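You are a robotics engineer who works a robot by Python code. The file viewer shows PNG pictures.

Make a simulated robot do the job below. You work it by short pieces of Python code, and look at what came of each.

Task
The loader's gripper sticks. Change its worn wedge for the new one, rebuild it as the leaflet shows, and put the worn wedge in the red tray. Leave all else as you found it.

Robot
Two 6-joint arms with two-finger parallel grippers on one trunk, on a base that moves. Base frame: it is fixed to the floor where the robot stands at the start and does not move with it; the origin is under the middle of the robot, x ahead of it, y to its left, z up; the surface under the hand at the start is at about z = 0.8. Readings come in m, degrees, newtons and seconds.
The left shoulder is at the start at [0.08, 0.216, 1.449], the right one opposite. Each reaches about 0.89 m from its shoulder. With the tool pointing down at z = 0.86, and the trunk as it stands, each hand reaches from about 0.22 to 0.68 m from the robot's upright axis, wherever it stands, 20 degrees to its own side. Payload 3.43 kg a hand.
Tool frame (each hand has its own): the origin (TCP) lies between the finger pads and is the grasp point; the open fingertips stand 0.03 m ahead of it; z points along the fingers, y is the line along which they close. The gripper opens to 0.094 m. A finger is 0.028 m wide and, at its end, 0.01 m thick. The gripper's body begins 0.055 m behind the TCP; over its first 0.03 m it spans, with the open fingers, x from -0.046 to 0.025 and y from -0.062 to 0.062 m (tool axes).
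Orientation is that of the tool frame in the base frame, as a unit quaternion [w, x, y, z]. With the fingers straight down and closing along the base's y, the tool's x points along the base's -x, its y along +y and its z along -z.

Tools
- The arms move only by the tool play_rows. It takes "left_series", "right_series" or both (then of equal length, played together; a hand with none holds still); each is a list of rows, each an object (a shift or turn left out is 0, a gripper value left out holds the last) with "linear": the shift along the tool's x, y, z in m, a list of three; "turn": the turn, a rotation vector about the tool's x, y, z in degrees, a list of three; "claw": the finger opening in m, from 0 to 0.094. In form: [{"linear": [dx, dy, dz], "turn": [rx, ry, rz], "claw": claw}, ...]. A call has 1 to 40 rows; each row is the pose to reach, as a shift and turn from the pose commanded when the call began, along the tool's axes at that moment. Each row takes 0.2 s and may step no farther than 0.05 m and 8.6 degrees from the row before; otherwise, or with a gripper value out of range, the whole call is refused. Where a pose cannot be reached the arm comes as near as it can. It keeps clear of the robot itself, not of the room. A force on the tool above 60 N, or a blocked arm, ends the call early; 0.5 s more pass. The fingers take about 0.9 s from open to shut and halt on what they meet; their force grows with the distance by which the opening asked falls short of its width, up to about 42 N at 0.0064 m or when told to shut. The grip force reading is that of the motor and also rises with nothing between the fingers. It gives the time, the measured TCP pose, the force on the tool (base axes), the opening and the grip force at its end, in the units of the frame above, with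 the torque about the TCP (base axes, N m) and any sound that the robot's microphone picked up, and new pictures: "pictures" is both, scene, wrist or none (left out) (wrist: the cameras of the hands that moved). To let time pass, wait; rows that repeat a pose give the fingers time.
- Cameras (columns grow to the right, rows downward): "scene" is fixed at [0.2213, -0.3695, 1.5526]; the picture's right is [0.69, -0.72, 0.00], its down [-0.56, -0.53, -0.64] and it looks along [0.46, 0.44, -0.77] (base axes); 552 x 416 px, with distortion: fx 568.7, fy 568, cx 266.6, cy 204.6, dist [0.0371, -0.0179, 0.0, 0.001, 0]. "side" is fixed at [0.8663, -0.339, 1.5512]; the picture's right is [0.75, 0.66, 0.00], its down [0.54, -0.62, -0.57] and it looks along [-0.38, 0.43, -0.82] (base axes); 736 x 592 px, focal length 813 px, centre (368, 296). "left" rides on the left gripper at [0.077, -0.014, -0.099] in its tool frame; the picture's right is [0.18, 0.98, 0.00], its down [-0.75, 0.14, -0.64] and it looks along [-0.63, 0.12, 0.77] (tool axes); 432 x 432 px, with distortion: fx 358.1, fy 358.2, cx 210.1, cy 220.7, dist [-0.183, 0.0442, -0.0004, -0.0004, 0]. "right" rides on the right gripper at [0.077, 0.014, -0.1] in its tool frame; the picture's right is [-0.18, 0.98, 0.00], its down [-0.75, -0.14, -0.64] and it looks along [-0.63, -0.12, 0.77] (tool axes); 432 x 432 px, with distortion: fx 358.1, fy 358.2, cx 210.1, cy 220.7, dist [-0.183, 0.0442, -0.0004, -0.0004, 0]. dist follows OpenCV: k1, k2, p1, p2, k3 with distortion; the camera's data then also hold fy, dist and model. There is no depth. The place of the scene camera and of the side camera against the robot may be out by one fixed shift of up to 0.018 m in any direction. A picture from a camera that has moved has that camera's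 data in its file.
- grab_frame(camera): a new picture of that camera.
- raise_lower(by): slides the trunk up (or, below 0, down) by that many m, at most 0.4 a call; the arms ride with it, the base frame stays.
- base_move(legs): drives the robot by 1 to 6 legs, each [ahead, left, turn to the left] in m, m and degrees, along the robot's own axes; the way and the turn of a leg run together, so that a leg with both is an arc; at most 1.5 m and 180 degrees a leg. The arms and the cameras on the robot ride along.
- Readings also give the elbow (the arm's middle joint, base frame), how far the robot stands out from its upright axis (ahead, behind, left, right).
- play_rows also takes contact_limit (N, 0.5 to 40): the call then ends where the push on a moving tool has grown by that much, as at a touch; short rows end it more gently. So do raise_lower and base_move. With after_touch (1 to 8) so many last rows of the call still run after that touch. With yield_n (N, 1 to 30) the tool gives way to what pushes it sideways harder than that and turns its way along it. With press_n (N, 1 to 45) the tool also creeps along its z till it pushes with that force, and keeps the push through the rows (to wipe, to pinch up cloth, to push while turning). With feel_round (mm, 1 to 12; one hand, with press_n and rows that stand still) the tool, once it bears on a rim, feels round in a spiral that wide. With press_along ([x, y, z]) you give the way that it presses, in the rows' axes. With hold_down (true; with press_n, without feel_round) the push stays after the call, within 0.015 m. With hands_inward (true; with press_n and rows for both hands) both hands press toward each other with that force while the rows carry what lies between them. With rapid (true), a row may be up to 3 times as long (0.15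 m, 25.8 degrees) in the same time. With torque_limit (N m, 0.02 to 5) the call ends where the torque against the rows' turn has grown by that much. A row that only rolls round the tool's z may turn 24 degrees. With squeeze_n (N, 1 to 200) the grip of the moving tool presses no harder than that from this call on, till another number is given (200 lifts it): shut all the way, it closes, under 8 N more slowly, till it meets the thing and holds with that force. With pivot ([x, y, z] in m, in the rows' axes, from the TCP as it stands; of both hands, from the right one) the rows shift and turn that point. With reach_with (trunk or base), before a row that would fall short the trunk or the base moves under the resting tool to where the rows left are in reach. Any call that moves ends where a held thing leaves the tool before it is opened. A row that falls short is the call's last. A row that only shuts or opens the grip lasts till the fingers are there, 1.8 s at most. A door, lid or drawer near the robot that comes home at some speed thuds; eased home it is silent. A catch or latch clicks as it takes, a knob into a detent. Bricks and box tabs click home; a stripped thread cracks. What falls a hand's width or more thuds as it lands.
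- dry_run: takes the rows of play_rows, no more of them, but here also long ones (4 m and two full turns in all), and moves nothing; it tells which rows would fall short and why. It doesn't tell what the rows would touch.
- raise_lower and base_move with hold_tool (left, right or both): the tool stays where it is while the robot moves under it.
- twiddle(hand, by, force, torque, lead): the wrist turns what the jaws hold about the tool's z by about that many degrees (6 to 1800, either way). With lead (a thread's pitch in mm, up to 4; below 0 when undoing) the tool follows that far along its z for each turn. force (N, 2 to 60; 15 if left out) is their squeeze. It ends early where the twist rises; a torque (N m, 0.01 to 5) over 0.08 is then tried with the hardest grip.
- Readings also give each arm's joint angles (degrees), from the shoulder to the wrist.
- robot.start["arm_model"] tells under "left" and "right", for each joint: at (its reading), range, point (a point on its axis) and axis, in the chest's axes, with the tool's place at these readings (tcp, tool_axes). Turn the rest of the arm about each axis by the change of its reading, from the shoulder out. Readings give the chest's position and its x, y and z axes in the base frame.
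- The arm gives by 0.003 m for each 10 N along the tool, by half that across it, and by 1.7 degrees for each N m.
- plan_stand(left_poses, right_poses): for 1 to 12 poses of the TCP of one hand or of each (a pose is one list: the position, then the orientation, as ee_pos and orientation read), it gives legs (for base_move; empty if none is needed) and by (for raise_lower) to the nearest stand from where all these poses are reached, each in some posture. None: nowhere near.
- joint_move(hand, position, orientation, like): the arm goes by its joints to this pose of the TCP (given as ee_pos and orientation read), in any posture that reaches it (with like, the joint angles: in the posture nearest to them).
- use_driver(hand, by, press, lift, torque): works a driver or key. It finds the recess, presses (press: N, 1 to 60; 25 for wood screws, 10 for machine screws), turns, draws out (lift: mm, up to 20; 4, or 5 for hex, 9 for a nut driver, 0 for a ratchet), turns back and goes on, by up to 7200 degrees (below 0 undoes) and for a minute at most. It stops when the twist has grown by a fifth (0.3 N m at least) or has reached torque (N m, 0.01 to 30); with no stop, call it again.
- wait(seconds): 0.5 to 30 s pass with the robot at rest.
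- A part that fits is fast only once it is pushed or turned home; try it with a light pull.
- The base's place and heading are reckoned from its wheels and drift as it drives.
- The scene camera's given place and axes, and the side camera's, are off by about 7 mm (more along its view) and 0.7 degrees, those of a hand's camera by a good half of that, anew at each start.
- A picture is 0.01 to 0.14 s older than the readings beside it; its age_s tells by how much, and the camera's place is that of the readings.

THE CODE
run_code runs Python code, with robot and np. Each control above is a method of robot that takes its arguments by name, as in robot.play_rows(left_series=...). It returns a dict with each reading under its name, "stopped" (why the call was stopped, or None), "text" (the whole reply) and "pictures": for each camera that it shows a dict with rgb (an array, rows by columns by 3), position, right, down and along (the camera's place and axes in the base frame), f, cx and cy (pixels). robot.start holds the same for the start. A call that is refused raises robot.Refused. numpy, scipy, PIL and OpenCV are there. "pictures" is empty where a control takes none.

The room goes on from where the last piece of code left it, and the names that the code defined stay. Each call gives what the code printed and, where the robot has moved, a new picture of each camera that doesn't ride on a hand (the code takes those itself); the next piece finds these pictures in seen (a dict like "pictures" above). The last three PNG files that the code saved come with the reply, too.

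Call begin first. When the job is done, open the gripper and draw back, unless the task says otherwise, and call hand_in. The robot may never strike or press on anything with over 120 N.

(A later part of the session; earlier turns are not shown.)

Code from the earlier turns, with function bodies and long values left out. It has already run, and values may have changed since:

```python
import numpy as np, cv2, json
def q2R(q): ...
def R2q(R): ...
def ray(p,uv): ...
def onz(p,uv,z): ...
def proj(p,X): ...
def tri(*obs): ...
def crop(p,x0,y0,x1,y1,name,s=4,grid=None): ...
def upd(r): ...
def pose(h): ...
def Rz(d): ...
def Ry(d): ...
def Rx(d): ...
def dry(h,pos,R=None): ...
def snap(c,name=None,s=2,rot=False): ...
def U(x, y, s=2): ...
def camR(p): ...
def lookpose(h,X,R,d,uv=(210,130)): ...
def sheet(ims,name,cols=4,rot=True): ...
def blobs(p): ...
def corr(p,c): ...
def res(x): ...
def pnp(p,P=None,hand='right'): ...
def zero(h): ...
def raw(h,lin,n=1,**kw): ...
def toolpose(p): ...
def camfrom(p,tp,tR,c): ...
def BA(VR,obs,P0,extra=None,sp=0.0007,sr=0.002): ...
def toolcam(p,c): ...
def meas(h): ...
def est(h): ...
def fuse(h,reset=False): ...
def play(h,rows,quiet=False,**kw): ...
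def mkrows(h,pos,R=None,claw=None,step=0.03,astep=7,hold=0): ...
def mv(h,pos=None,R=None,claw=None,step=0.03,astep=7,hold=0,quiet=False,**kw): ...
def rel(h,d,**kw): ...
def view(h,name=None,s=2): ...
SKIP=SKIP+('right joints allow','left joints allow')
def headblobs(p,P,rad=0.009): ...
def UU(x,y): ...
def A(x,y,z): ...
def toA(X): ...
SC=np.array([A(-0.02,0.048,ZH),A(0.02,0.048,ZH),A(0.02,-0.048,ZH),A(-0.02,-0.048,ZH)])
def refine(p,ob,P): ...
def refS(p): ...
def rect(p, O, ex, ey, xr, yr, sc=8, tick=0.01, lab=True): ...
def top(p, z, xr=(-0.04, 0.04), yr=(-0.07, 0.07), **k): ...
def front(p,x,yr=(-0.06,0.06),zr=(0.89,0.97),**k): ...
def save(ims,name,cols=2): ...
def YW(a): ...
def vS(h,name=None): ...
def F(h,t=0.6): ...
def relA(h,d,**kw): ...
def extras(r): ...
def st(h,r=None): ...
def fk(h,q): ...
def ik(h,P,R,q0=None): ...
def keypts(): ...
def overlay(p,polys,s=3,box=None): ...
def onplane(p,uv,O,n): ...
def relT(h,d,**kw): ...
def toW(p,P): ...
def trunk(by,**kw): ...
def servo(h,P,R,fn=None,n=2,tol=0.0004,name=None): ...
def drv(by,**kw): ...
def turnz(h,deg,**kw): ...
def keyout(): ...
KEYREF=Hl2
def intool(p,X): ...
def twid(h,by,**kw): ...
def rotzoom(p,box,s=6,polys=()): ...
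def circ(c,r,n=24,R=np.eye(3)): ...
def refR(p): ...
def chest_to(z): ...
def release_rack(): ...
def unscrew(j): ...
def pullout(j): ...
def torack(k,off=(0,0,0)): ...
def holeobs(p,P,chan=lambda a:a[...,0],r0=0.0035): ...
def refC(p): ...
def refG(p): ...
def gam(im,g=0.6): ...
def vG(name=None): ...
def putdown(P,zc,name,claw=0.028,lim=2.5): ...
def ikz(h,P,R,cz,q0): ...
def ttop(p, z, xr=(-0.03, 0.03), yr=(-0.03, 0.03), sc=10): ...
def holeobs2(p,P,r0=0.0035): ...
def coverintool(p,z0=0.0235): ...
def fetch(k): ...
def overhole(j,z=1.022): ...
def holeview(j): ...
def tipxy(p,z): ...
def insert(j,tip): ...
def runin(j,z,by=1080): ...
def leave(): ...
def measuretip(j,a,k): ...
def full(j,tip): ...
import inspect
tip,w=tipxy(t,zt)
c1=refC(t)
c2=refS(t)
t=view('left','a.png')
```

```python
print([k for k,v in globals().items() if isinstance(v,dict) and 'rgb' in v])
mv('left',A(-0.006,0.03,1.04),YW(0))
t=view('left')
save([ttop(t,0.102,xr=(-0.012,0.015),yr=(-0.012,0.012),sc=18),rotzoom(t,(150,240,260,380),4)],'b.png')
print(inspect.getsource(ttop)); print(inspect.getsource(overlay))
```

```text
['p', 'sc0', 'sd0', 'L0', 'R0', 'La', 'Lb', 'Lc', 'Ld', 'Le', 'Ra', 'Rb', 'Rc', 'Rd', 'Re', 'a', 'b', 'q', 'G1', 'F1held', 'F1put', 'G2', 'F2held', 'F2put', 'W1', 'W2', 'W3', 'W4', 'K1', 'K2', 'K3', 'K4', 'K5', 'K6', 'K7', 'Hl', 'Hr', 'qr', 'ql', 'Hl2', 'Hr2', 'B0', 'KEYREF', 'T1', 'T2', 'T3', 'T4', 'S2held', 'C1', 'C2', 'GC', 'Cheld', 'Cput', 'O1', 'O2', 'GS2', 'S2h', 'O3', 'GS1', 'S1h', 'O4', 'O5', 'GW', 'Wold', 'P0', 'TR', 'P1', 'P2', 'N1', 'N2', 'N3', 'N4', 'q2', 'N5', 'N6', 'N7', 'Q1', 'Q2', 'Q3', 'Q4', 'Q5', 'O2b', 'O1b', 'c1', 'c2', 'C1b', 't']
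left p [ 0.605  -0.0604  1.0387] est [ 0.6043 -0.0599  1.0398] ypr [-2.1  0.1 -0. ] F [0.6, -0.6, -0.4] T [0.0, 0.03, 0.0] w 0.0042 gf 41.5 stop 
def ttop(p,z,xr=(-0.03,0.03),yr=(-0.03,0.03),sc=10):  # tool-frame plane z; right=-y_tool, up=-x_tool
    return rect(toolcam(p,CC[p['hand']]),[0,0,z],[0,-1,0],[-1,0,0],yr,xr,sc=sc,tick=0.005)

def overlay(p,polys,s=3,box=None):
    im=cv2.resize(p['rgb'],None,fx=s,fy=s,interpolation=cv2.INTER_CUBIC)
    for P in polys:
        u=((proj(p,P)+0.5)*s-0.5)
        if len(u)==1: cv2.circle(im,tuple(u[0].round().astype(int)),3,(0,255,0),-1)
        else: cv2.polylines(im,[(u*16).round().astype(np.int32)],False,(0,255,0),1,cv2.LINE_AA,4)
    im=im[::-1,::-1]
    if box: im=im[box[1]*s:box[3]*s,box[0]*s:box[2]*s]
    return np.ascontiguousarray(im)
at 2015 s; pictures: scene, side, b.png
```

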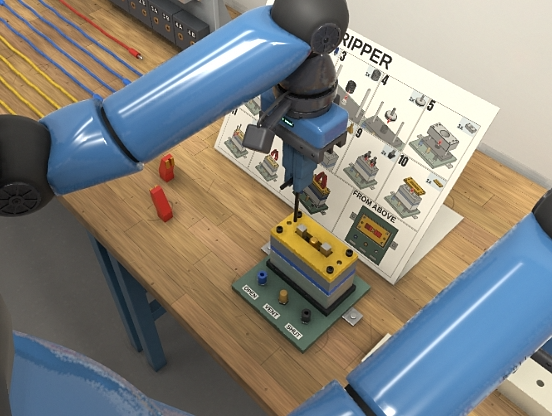

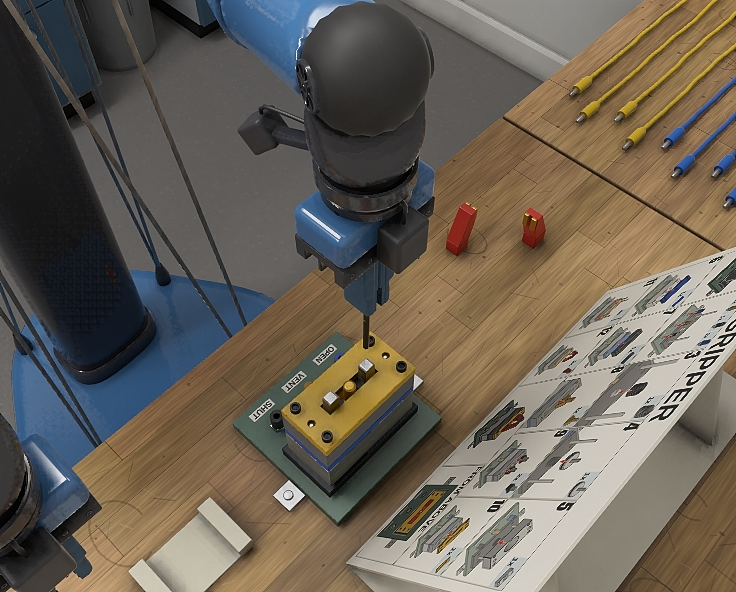

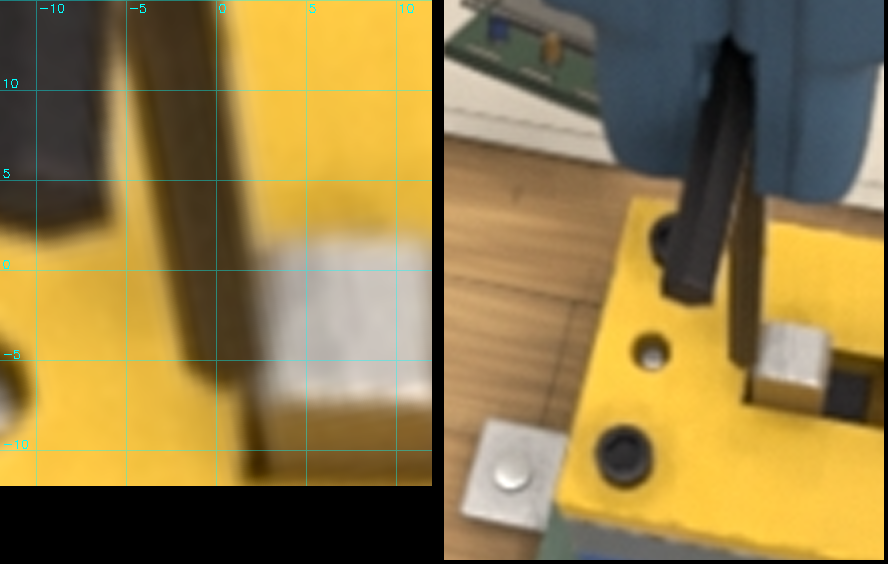

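```python
save([ttop(KEYREF,0.102,xr=(-0.012,0.015),yr=(-0.012,0.012),sc=18),rotzoom(KEYREF,(150,240,260,380),4)],'a.png')
save([ttop(t,0.102,xr=(-0.012,0.015),yr=(-0.012,0.012),sc=18),rotzoom(t,(150,240,260,380),4)],'b.png')
mv('left',A(-0.006,0.11,1.04),YW(0))
sc=robot.grab_frame(camera='scene')['pictures']['scene']; sd=robot.grab_frame(camera='side')['pictures']['side']
ims=[cv2.resize(sc['rgb'][120:220,230:310],None,fx=7,fy=7,interpolation=cv2.INTER_CUBIC),cv2.resize(sd['rgb'][210:330,380:460],None,fx=6,fy=6,interpolation=cv2.INTER_CUBIC)]
save(ims,'c.png')
```

```text
left p [0.6058 0.0204 1.0415] est [0.6072 0.0202 1.0402] ypr [-2.1  0.1 -0. ] F [-0.2, -0.4, -0.7] T [0.0, 0.02, -0.01] w 0.0042 gf 41.6 stop
at 2016 s; pictures: scene, side, a.png, b.png, c.png
```

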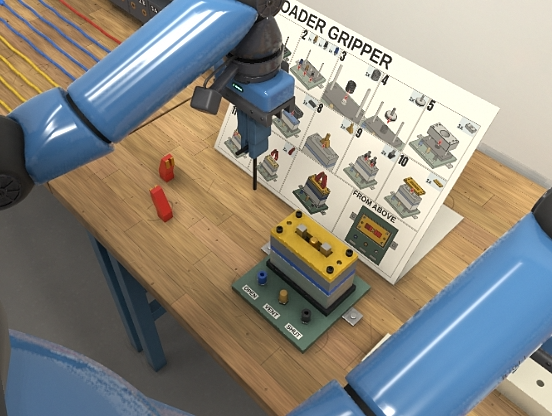

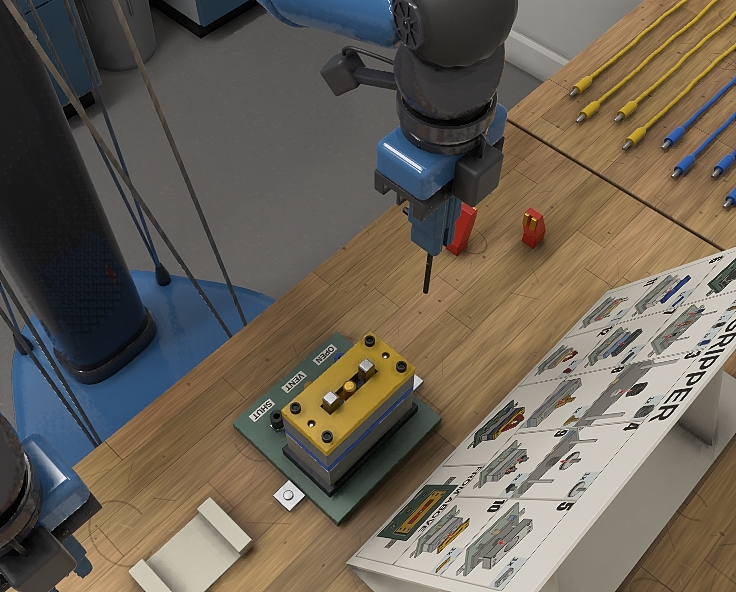

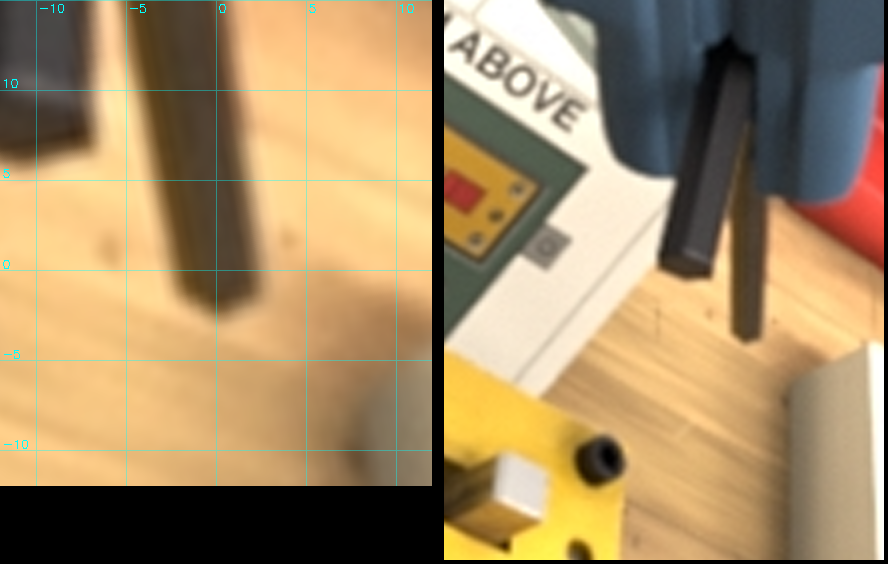

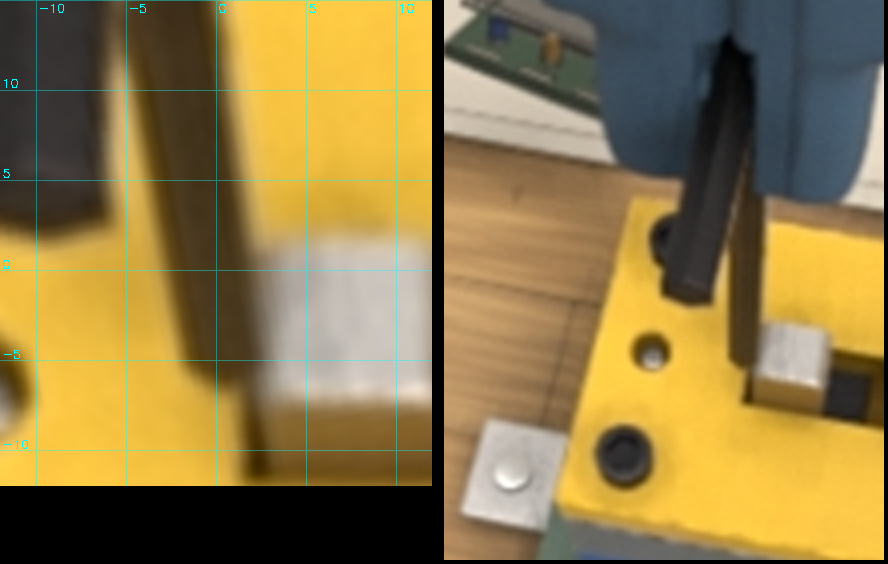

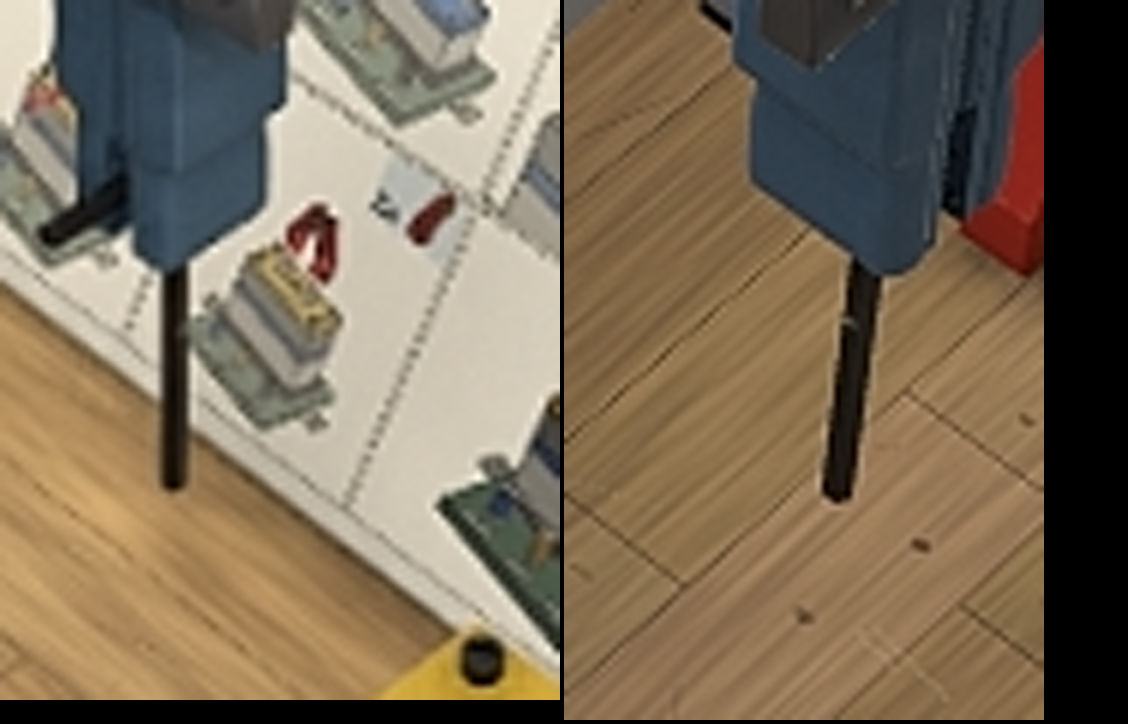

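```python
mv('left',A(-0.012,0.02,1.04),YW(0),quiet=True)
mv('left',A(-0.012,0.005,1.028),YW(0),quiet=True)
r=rel('left',(0,0,-0.026),step=0.001,contact_limit=2)
print(F('left'))
t=view('left'); t2=refS(t); print(toA(t['tp']),toA(t2['tp']),t2.get('nob'))
zs=[pose('left')[0][2]]
print(zs, est('left')[0])
rel('left',(0,0,0.025),step=0.005)
save([ttop(t,t2['tp'][2]-0.9037,xr=(-0.012,0.015),yr=(-0.012,0.012),sc=18),rotzoom(t,(150,240,260,380),4)],'b.png')
```

```text
left p [ 0.596  -0.084   1.0127] est [ 0.596  -0.084   1.0127] ypr [-2.1  0.1 -0. ] F [-0.4, 0.4, 1.0] T [0.03, -0.01, 0.02] w 0.0042 gf 42.2 stop stopped in row 19 (left hand): the force on the tool changed by as much as was asked; the 
[-0.31 -0.01  0.44]
[-0.013   0.0055  1.0118] [-0.0125  0.0056  1.0124] None
[np.float64(1.0127)] [ 0.596  -0.084   1.0127]
left p [ 0.597  -0.0856  1.0371] est [ 0.5965 -0.0848  1.0374] ypr [-2.1  0.1 -0. ] F [-0.8, 0.4, -1.5] T [0.03, -0.01, -0.01] w 0.0042 gf 41.6 stop
at 2025 s; pictures: scene, side, b.png
```

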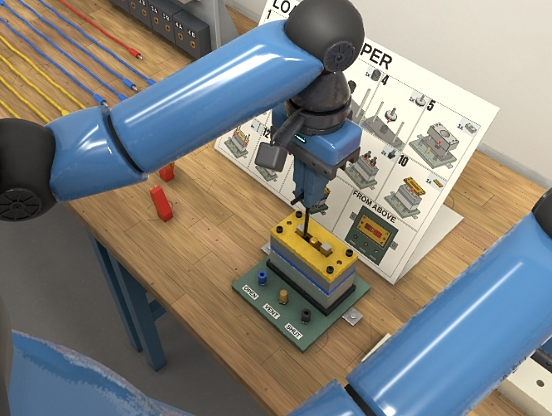

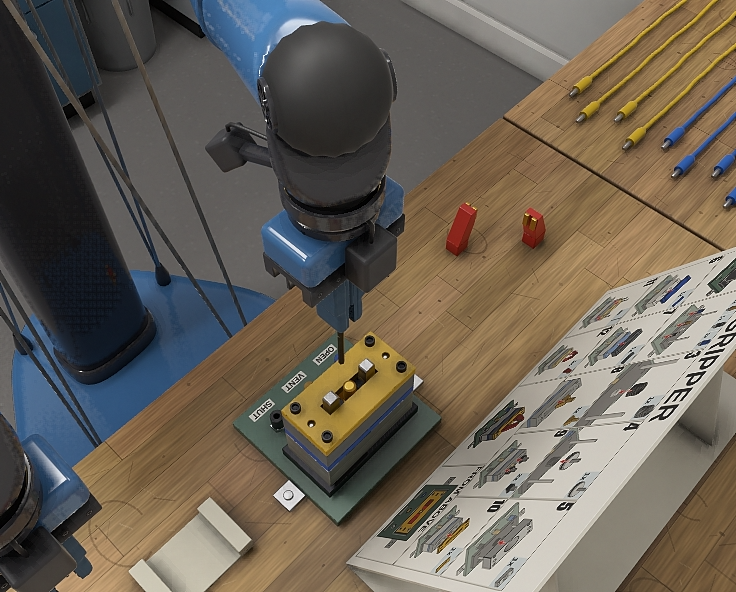

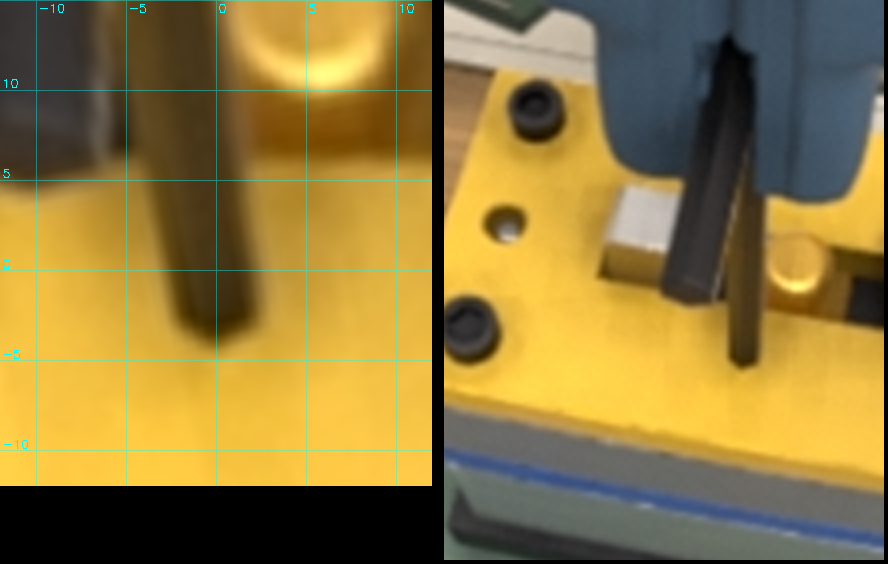

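```python
KZ=0.1085; KX=0.0015
def overscrew(j):
    keyout()
    P=A(*(toA(SC[j])[:2]+[KX,0]),0.9067)
    mv('left',[*est('left')[0][:2],1.04],quiet=True)
    mv('left',P+[0,0,0.133],YW(0),quiet=True)
    return servo('left',P+[0,0,KZ+0.0085],YW(0),n=1,name='a.png')
p=overscrew(0)
r=drv(360,press=10,lift=5,torque=0.35)
print(r['text'])
```

```text
servo err [ 0.6491  0.6967 -0.5218] iters 1
left p [ 0.5922 -0.041   1.0136] est [ 0.5922 -0.041   1.0136] ypr [-120.2   -0.3   -0.3] F [-1.0, 0.6, 0.6] T [0.02, 0.04, 0.01] w 0.0042 gf 41.9 stop the grip bears no more twist
the grip bears no more twist ['turned: 72.0', 'stopped: the grip bears no more twist']
clock: 2044.8
left_ee_pos: [0.5922, -0.041, 1.0136]
left_orientation: [-0.001, 0.867, 0.499, -0.004]
left_wrist_force: [-1.0, 0.6, 0.6]
left_ft_torque: [0.02, 0.04, 0.01]
left_gripper_width: 0.0042
left_gripper_force: 41.9
left_joint angles: [-23.5, 18.5, 0.0, 91.5, 0.3, -110.3, -96.5]
left_elbow: [0.306, 0.0822, 1.143]
right_ee_pos: [0.58, -0.3609, 0.9991]
right_orientation: [-0.001, 0.018, 1.0, 0.001]
right_wrist_force: [0.2, 0.1, -0.6]
right_ft_torque: [-0.03, -0.02, 0.01]
right_gripper_width: 0.0157
right_gripper_force: 0.1
right_joint angles: [10.1, 11.1, 0.0, 99.1, 0.2, -110.3, -8.1]
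right_elbow: [0.2759, -0.3053, 1.1307]
trunk travel left (down, up): [-0.809, 0.031]
robot x, y, heading: [0.0859, -0.074, -0.1]
stands out: [0.557, 0.399, 0.368, 0.367]
chest position: [0.0907, -0.0718, 1.4778]
chest axes: [[1.0, -0.001, -0.0007], [0.001, 1.0, -0.0001], [0.0007, 0.0001, 1.0]]
turned: 72.0
stopped: the grip bears no more twist
at 2045 s; pictures: scene, side, a.png
```

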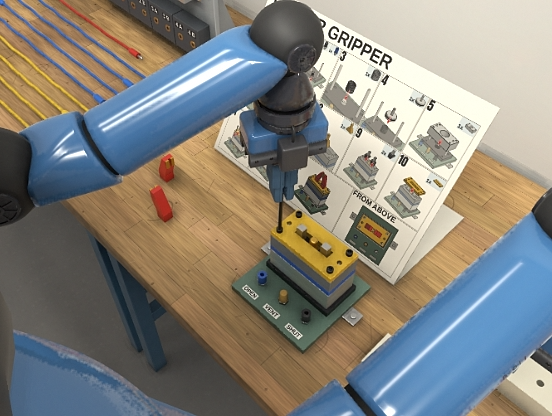

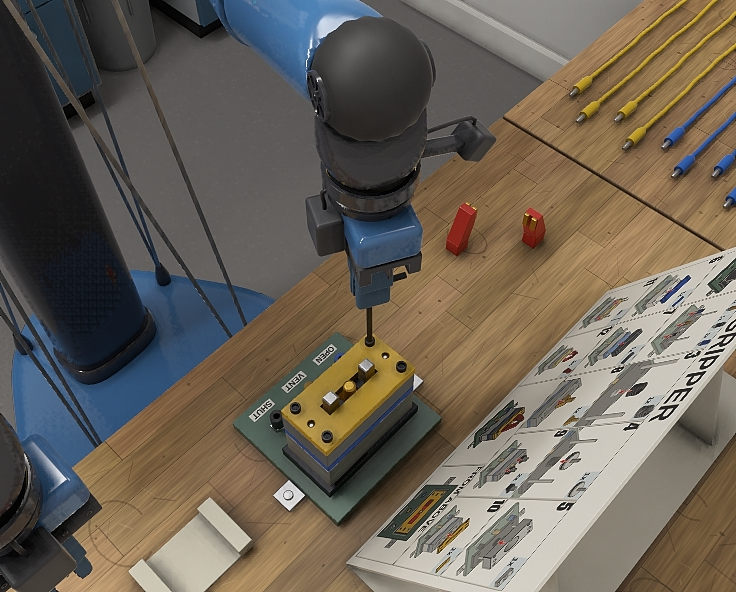

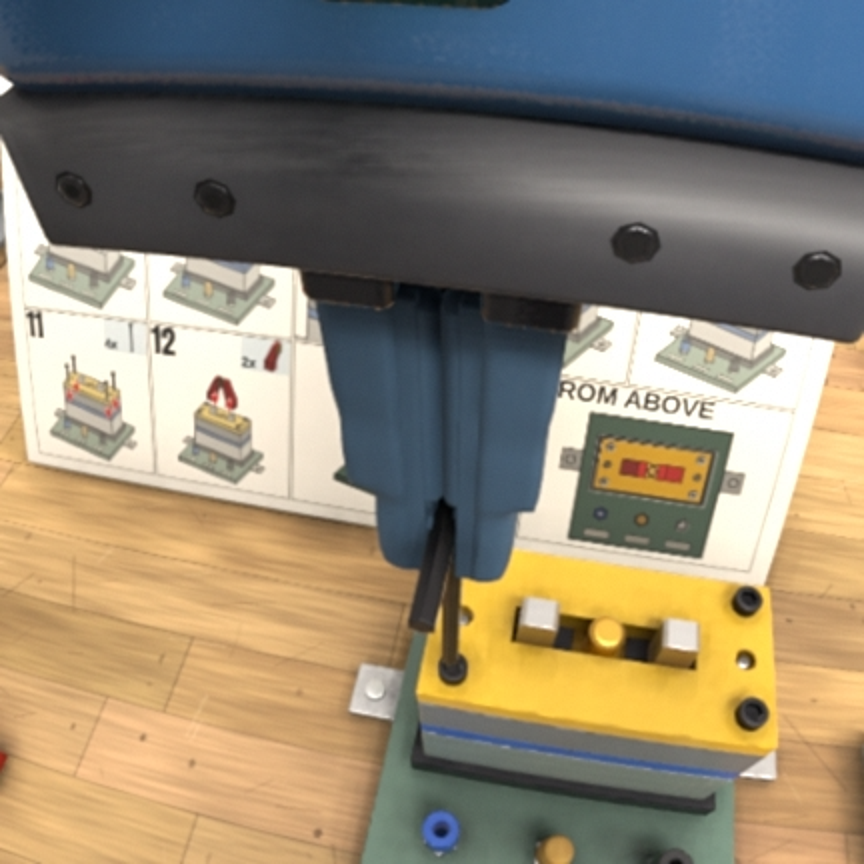

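```python
def FT(h,s=0.6):
    r=upd(robot.wait(seconds=s)); return np.array(r[h+'_wrist_force']),np.array(r[h+'_ft_torque']),r[h+'_gripper_width']
print(FT('left'))
t0=view('left')
for i in range(6):
    r=turnz('left',4)
    f,tq,w=FT('left'); print(4*(i+1),f,tq,w,[l for l in r['text'].split('\n') if not l.startswith(SKIP)])
    if abs(tq[2])>0.3: break
t1=view('left')
save([rotzoom(t0,(150,240,260,380),4),rotzoom(t1,(150,240,260,380),4)],'b.png')
```

```text
(array([-0.1, -0.4,  0.7]), array([-0.01,  0.03, -0.01]), 0.0042)
4 [-2.3 -0.5  1.2] [-0.11  0.06  0.24] 0.0043 []
8 [-0.4  0.5  0.8] [-0.07  0.    0.23] 0.0043 []
12 [-2.2  0.6  1.3] [-0.05 -0.06  0.29] 0.0043 []
16 [-1.7 -0.6  0.7] [-0.04 -0.08  0.27] 0.0043 []
20 [-0.7 -0.1  0.6] [-0.04 -0.08  0.31] 0.0043 []
at 2052 s; pictures: scene, side, b.png
```

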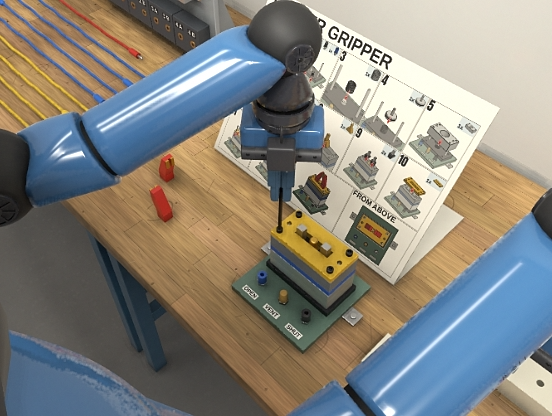

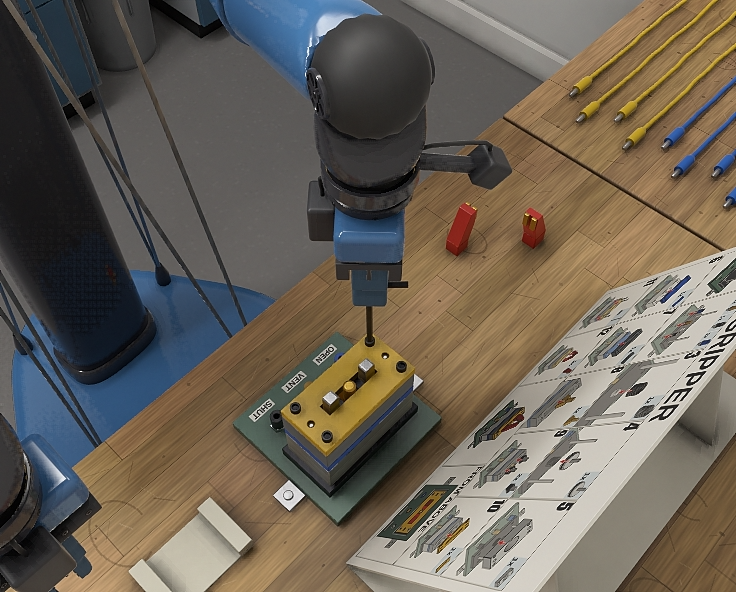

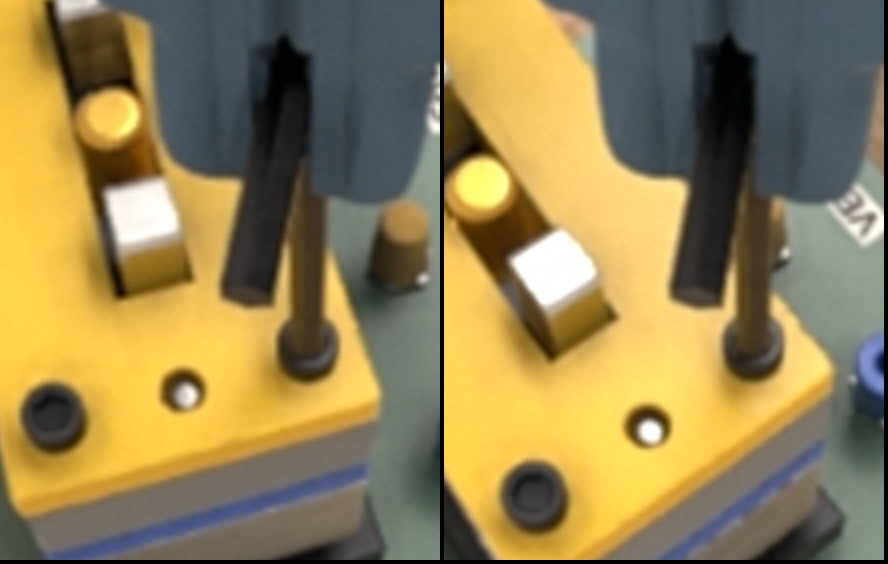

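```python
turnz('left',4); print(FT('left',1.0))
def easeoff():
    for i in range(4):
        turnz('left',-2); f,tq,w=FT('left')
        if tq[2]<0.06: break
    print('eased',f,tq)
easeoff()
p=overscrew(2)
r=drv(360,press=10,lift=5,torque=0.35)
def snug(target=0.31,nmax=12):
    for i in range(nmax):
        r=turnz('left',4)
        f,tq,w=FT('left',0.8); print(4*(i+1),f,tq,w,r['left_joint angles'][-1],r['stopped'],[l for l in r['text'].split('\n') if not l.startswith(SKIP)])
        if abs(tq[2])>=target or r['stopped']: break
```

```text
(array([-2.6,  1.1,  0.6]), array([ 0.04, -0.05,  0.29]), 0.0043)
eased [-0.4  0.2  1.5] [0.01 0.03 0.04]
servo err [-0.3179  0.2571 -0.2134] iters 1
left p [ 0.629  -0.1399  1.0151] est [ 0.629  -0.1399  1.0151] ypr [-109.2    0.9   -0.6] F [0.1, 0.3, 0.5] T [0.01, 0.04, 0.07] w 0.0042 gf 42.2 stop the grip bears no more twist
the grip bears no more twist ['turned: 75.0', 'stopped: the grip bears no more twist']
at 2086 s; pictures: scene, side, a.png
```

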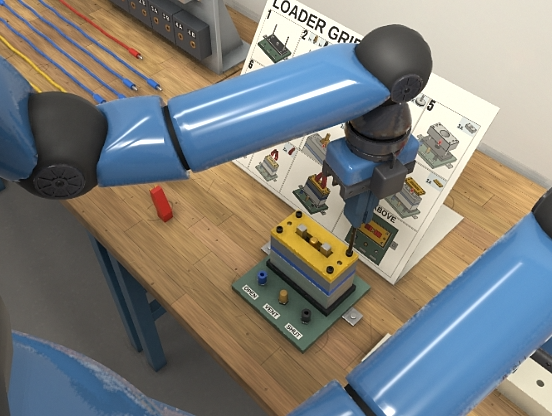

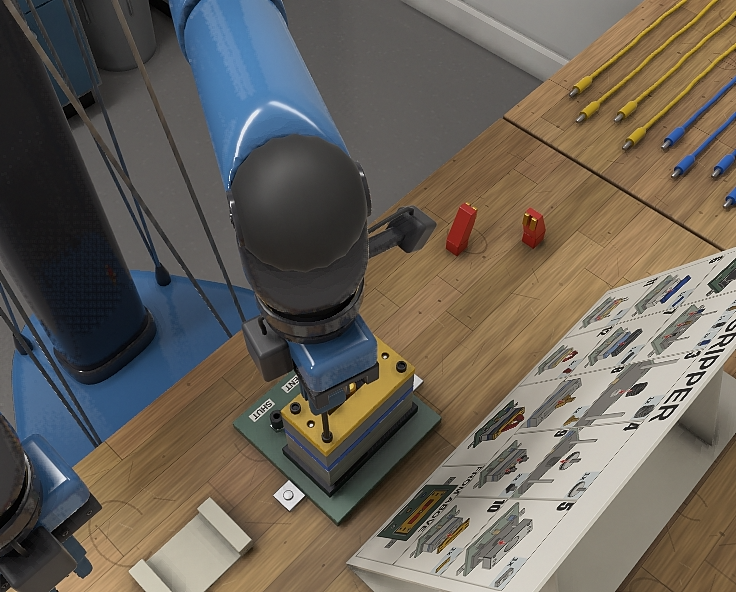

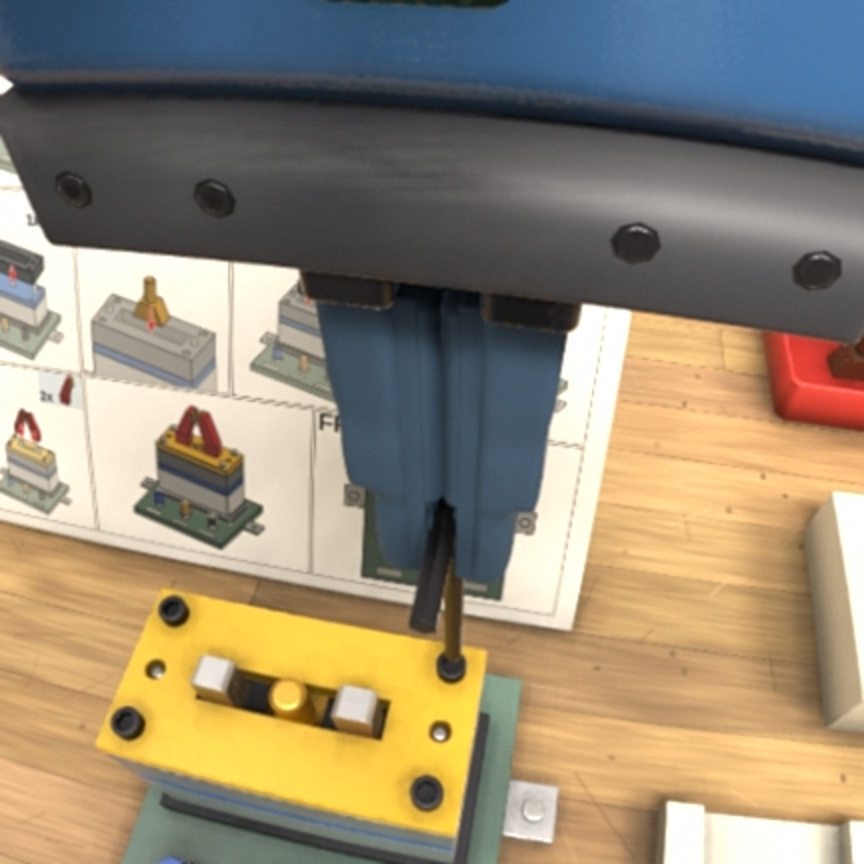

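```python
snug(0.30); easeoff()
p=overscrew(1)
save([ttop(p,KZ,xr=(-0.012,0.015),yr=(-0.012,0.012),sc=18),rotzoom(p,(150,240,260,380),4)],'b.png')
r=drv(360,press=10,lift=5,torque=0.35)
```

```text
4 [-1.1  0.7  1.4] [-0.06 -0.08  0.27] 0.0043 -80.9 None []
8 [0.  0.6 1.1] [-0.04  0.    0.2 ] 0.0043 -84.8 None []
12 [-1.3  2.2  0.8] [-0.07  0.04  0.32] 0.0043 -89.2 None []
eased [-0.4  0.3  3. ] [0.01 0.02 0.05]
caught [-1.5, 0.6, -1.8] [0.02, 0.09, 0.04]
servo err [-0.1272  0.1009 -0.3337] iters 1
left p [ 0.6335 -0.0441  1.0133] est [ 0.6335 -0.0441  1.0133] ypr [-129.3    0.5   -0.2] F [-1.1, 0.8, 2.2] T [0.04, 0.06, -0.01] w 0.0042 gf 42.5 stop the grip bears no more twist
the grip bears no more twist ['turned: 88.0', 'stopped: the grip bears no more twist']
at 2162 s; pictures: scene, side, a.png, b.png
```

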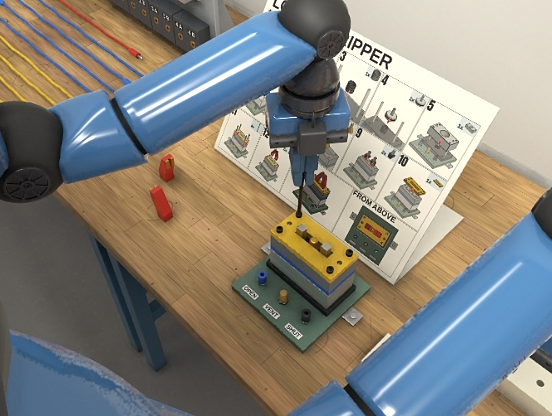

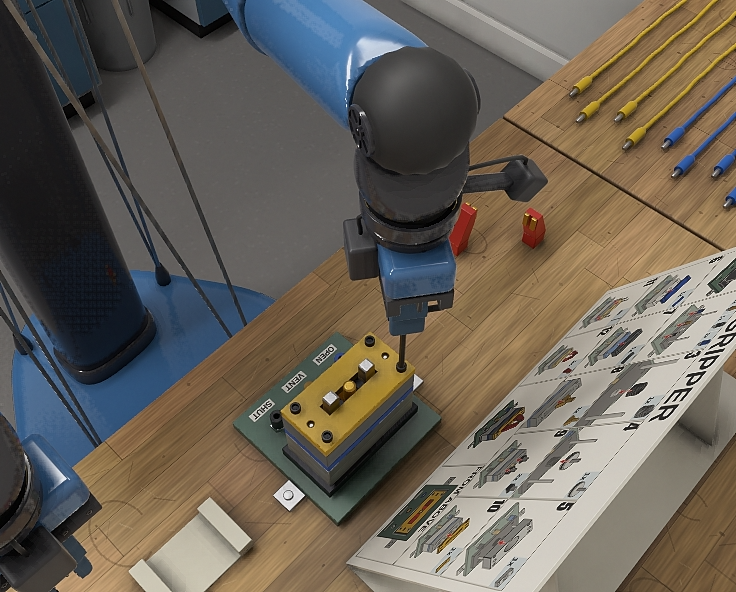

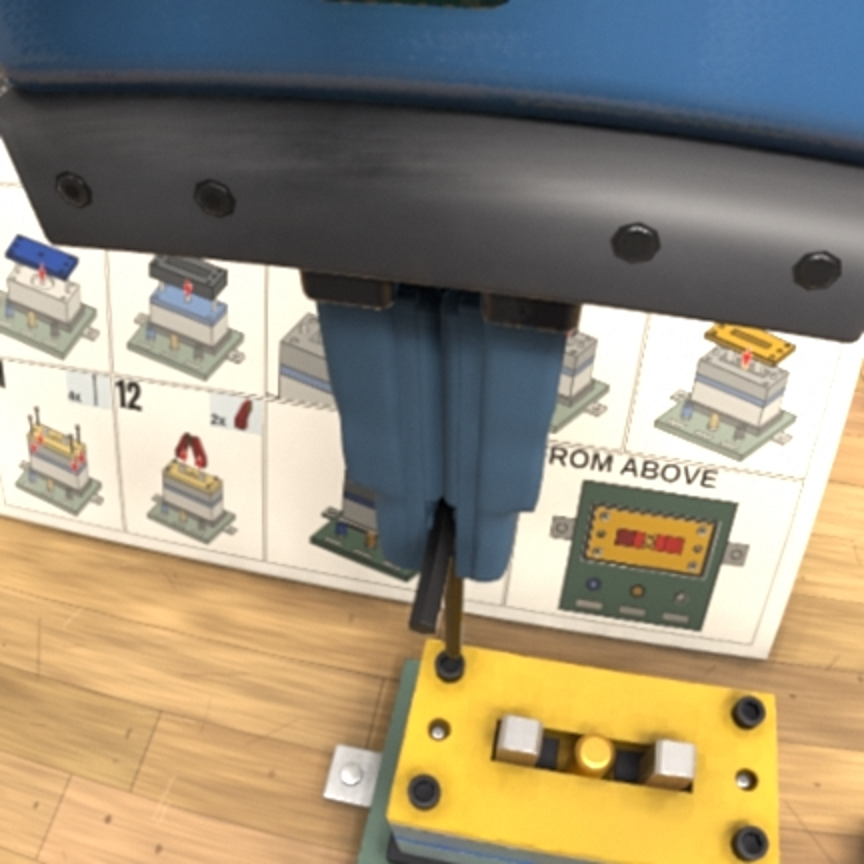

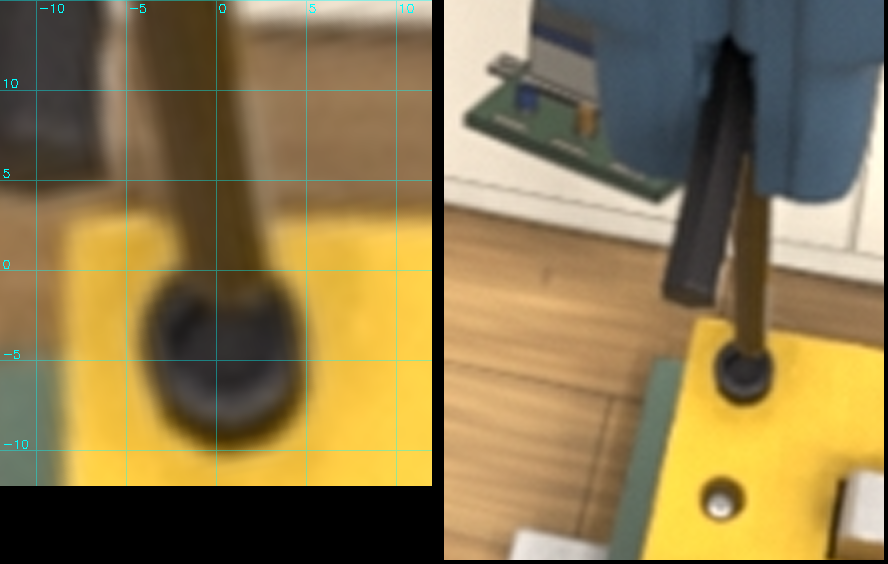

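```python
snug(0.30); easeoff()
def overscrew(j,off=(0,0.0008)):
    keyout()
    P=A(*(toA(SC[j])[:2]+off),0.9067)
    mv('left',[*est('left')[0][:2],1.04],quiet=True)
    mv('left',P+[0,0,0.133],YW(0),quiet=True)
    return servo('left',P+[0,0,KZ+0.0085],YW(0),n=1,name='a.png')
p=overscrew(3)
save([ttop(p,KZ,xr=(-0.012,0.015),yr=(-0.012,0.012),sc=18),rotzoom(p,(150,240,260,380),4)],'b.png')
r=drv(360,press=10,lift=5,torque=0.35)
```

```text
4 [-0.8  1.   0.5] [-0.03  0.02  0.27] 0.0043 -111.0 None []
8 [-2.8 -1.   0.5] [-0.12  0.03  0.31] 0.0043 -115.3 None []
eased [-1.2  0.1  1.6] [-0.04  0.08  0.03]
caught [0.4, -0.1, -2.4] [-0.01, -0.03, 0.06]
servo err [-0.4336 -0.3422  0.5373] iters 1
left p [ 0.5884 -0.138   1.014 ] est [ 0.5884 -0.138   1.014 ] ypr [-74.1   1.8  -0.1] F [-1.2, 0.2, 0.8] T [0.03, 0.07, 0.03] w 0.0042 gf 42.0 stop the grip bears no more twist
the grip bears no more twist ['turned: 19.0', 'stopped: the grip bears no more twist']
at 2197 s; pictures: scene, side, a.png, b.png
```

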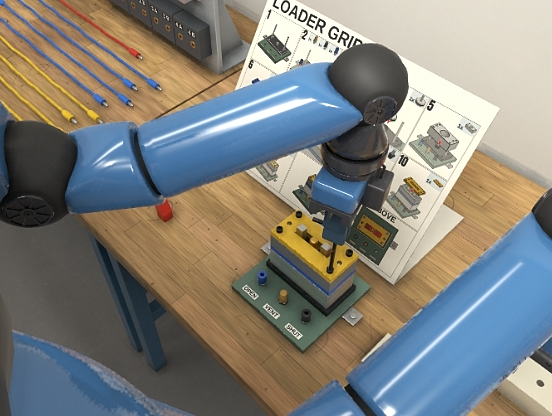

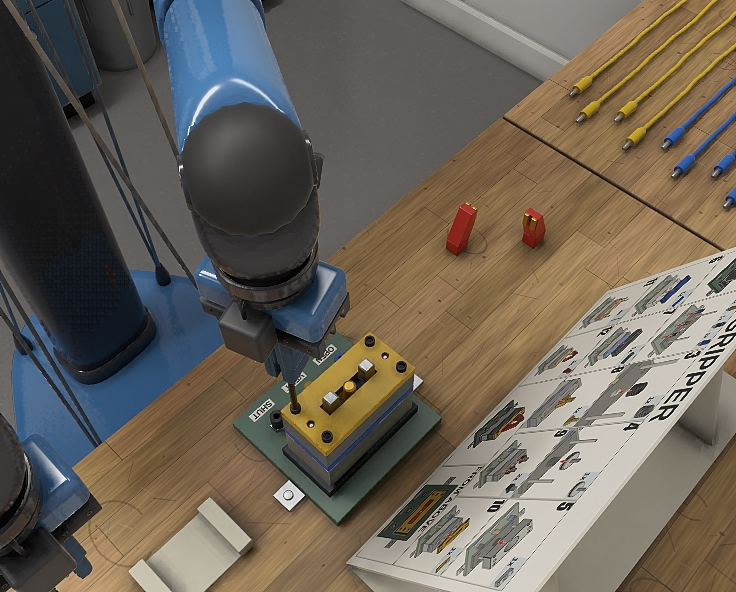

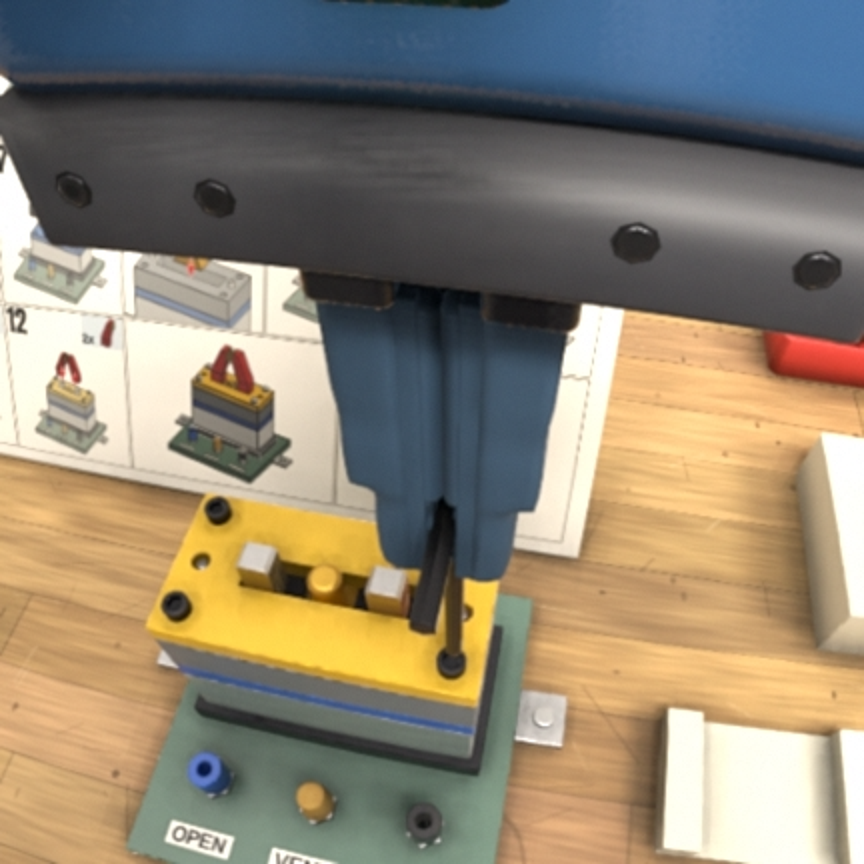

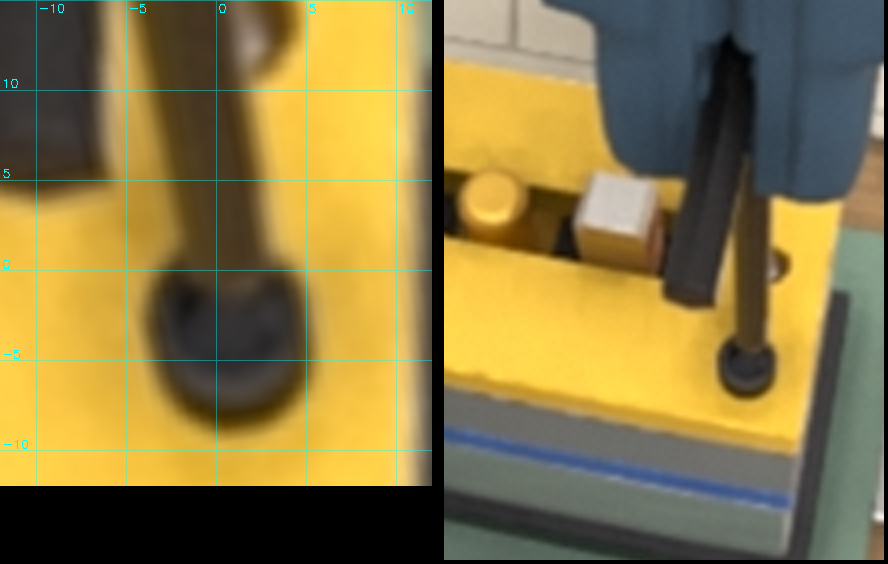

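```python
snug(0.30); print(FT('left',1.5))
```

```text
4 [-0.4  0.8  0. ] [-0.02 -0.06  0.26] 0.0043 -43.4 None []
8 [-2.   0.  -0.2] [-0.1   0.03  0.32] 0.0043 -47.6 None []
(array([-2.6, -1.2,  0.2]), array([-0.09,  0.03,  0.25]), 0.0043)
at 2201 s; pictures: scene, side
```

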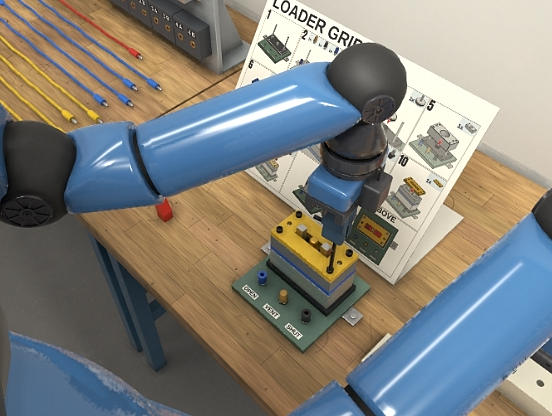

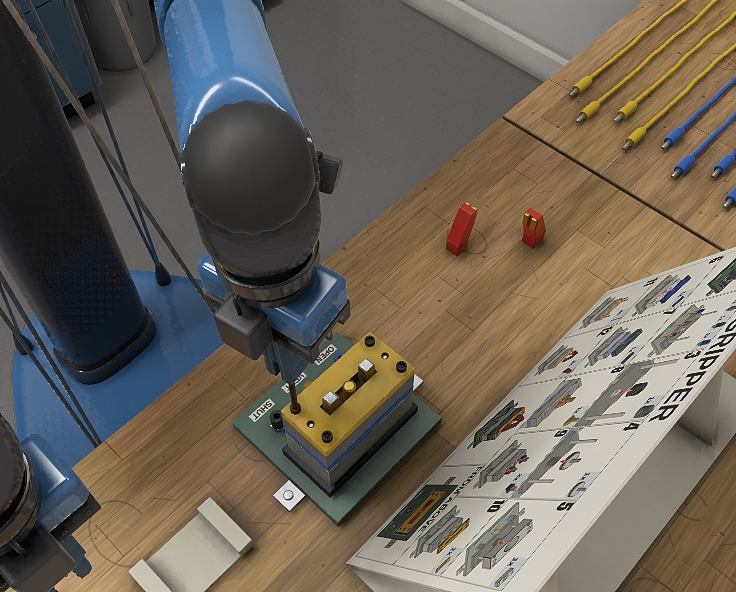

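```python
def TQ(h='left',n=4):
    v=[FT(h,0.5)[1][2] for i in range(n)]; return np.mean(v),v
print(TQ())
for i in range(4):
    r=turnz('left',5); m,v=TQ(); print(5*(i+1),m,v,[l for l in r['text'].split('\n') if not l.startswith(SKIP)])
    if m>0.32: break
```

```text
(np.float64(0.2275), [np.float64(0.2), np.float64(0.2), np.float64(0.24), np.float64(0.27)])
5 0.22749999999999998 [np.float64(0.25), np.float64(0.24), np.float64(0.2), np.float64(0.22)] []
10 0.3225 [np.float64(0.34), np.float64(0.33), np.float64(0.31), np.float64(0.31)] []
at 2208 s; pictures: scene, side
```

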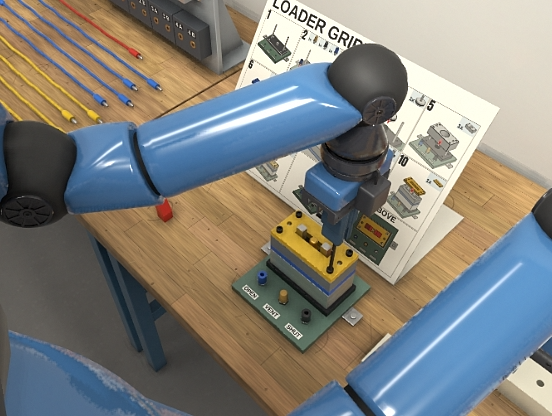

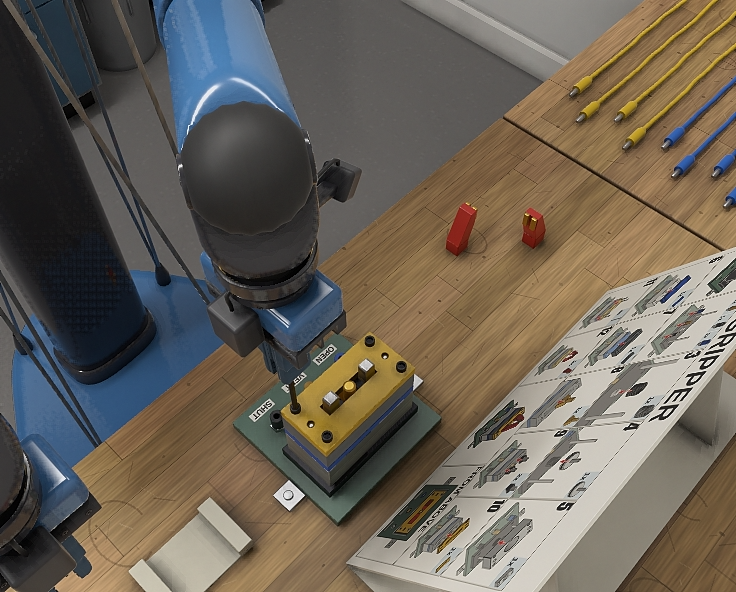

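```python
def snug2(target=0.32,nmax=6):
    for i in range(nmax):
        r=turnz('left',4); m,v=TQ(n=3); print(4*(i+1),round(m,3),r['left_ee_pos'][2],[l for l in r['text'].split('\n') if not l.startswith(SKIP)])
        if m>target or r['stopped']: break
easeoff()
p=overscrew(2)
r=drv(60,press=10,lift=5,torque=0.35)
if pose('left')[0][2]<1.0165: snug2(); easeoff()
```

```text
eased [-1.1 -0.2  1.2] [-0.01  0.05  0.03]
servo err [ 0.2534 -0.1771 -0.5191] iters 0
left p [ 0.6283 -0.1353  1.0178] est [ 0.6283 -0.1353  1.0178] ypr [-29.6   1.3  -0.8] F [-0.08, 0.11, 3.63] T [0.02, -0.01, -0.01] w 0.0042 gf 41.6 stop the bit has found no recess
the bit has found no recess ['turned: 0.0', 'stopped: the bit has found no recess']
at 2279 s; pictures: scene, side, a.png
```

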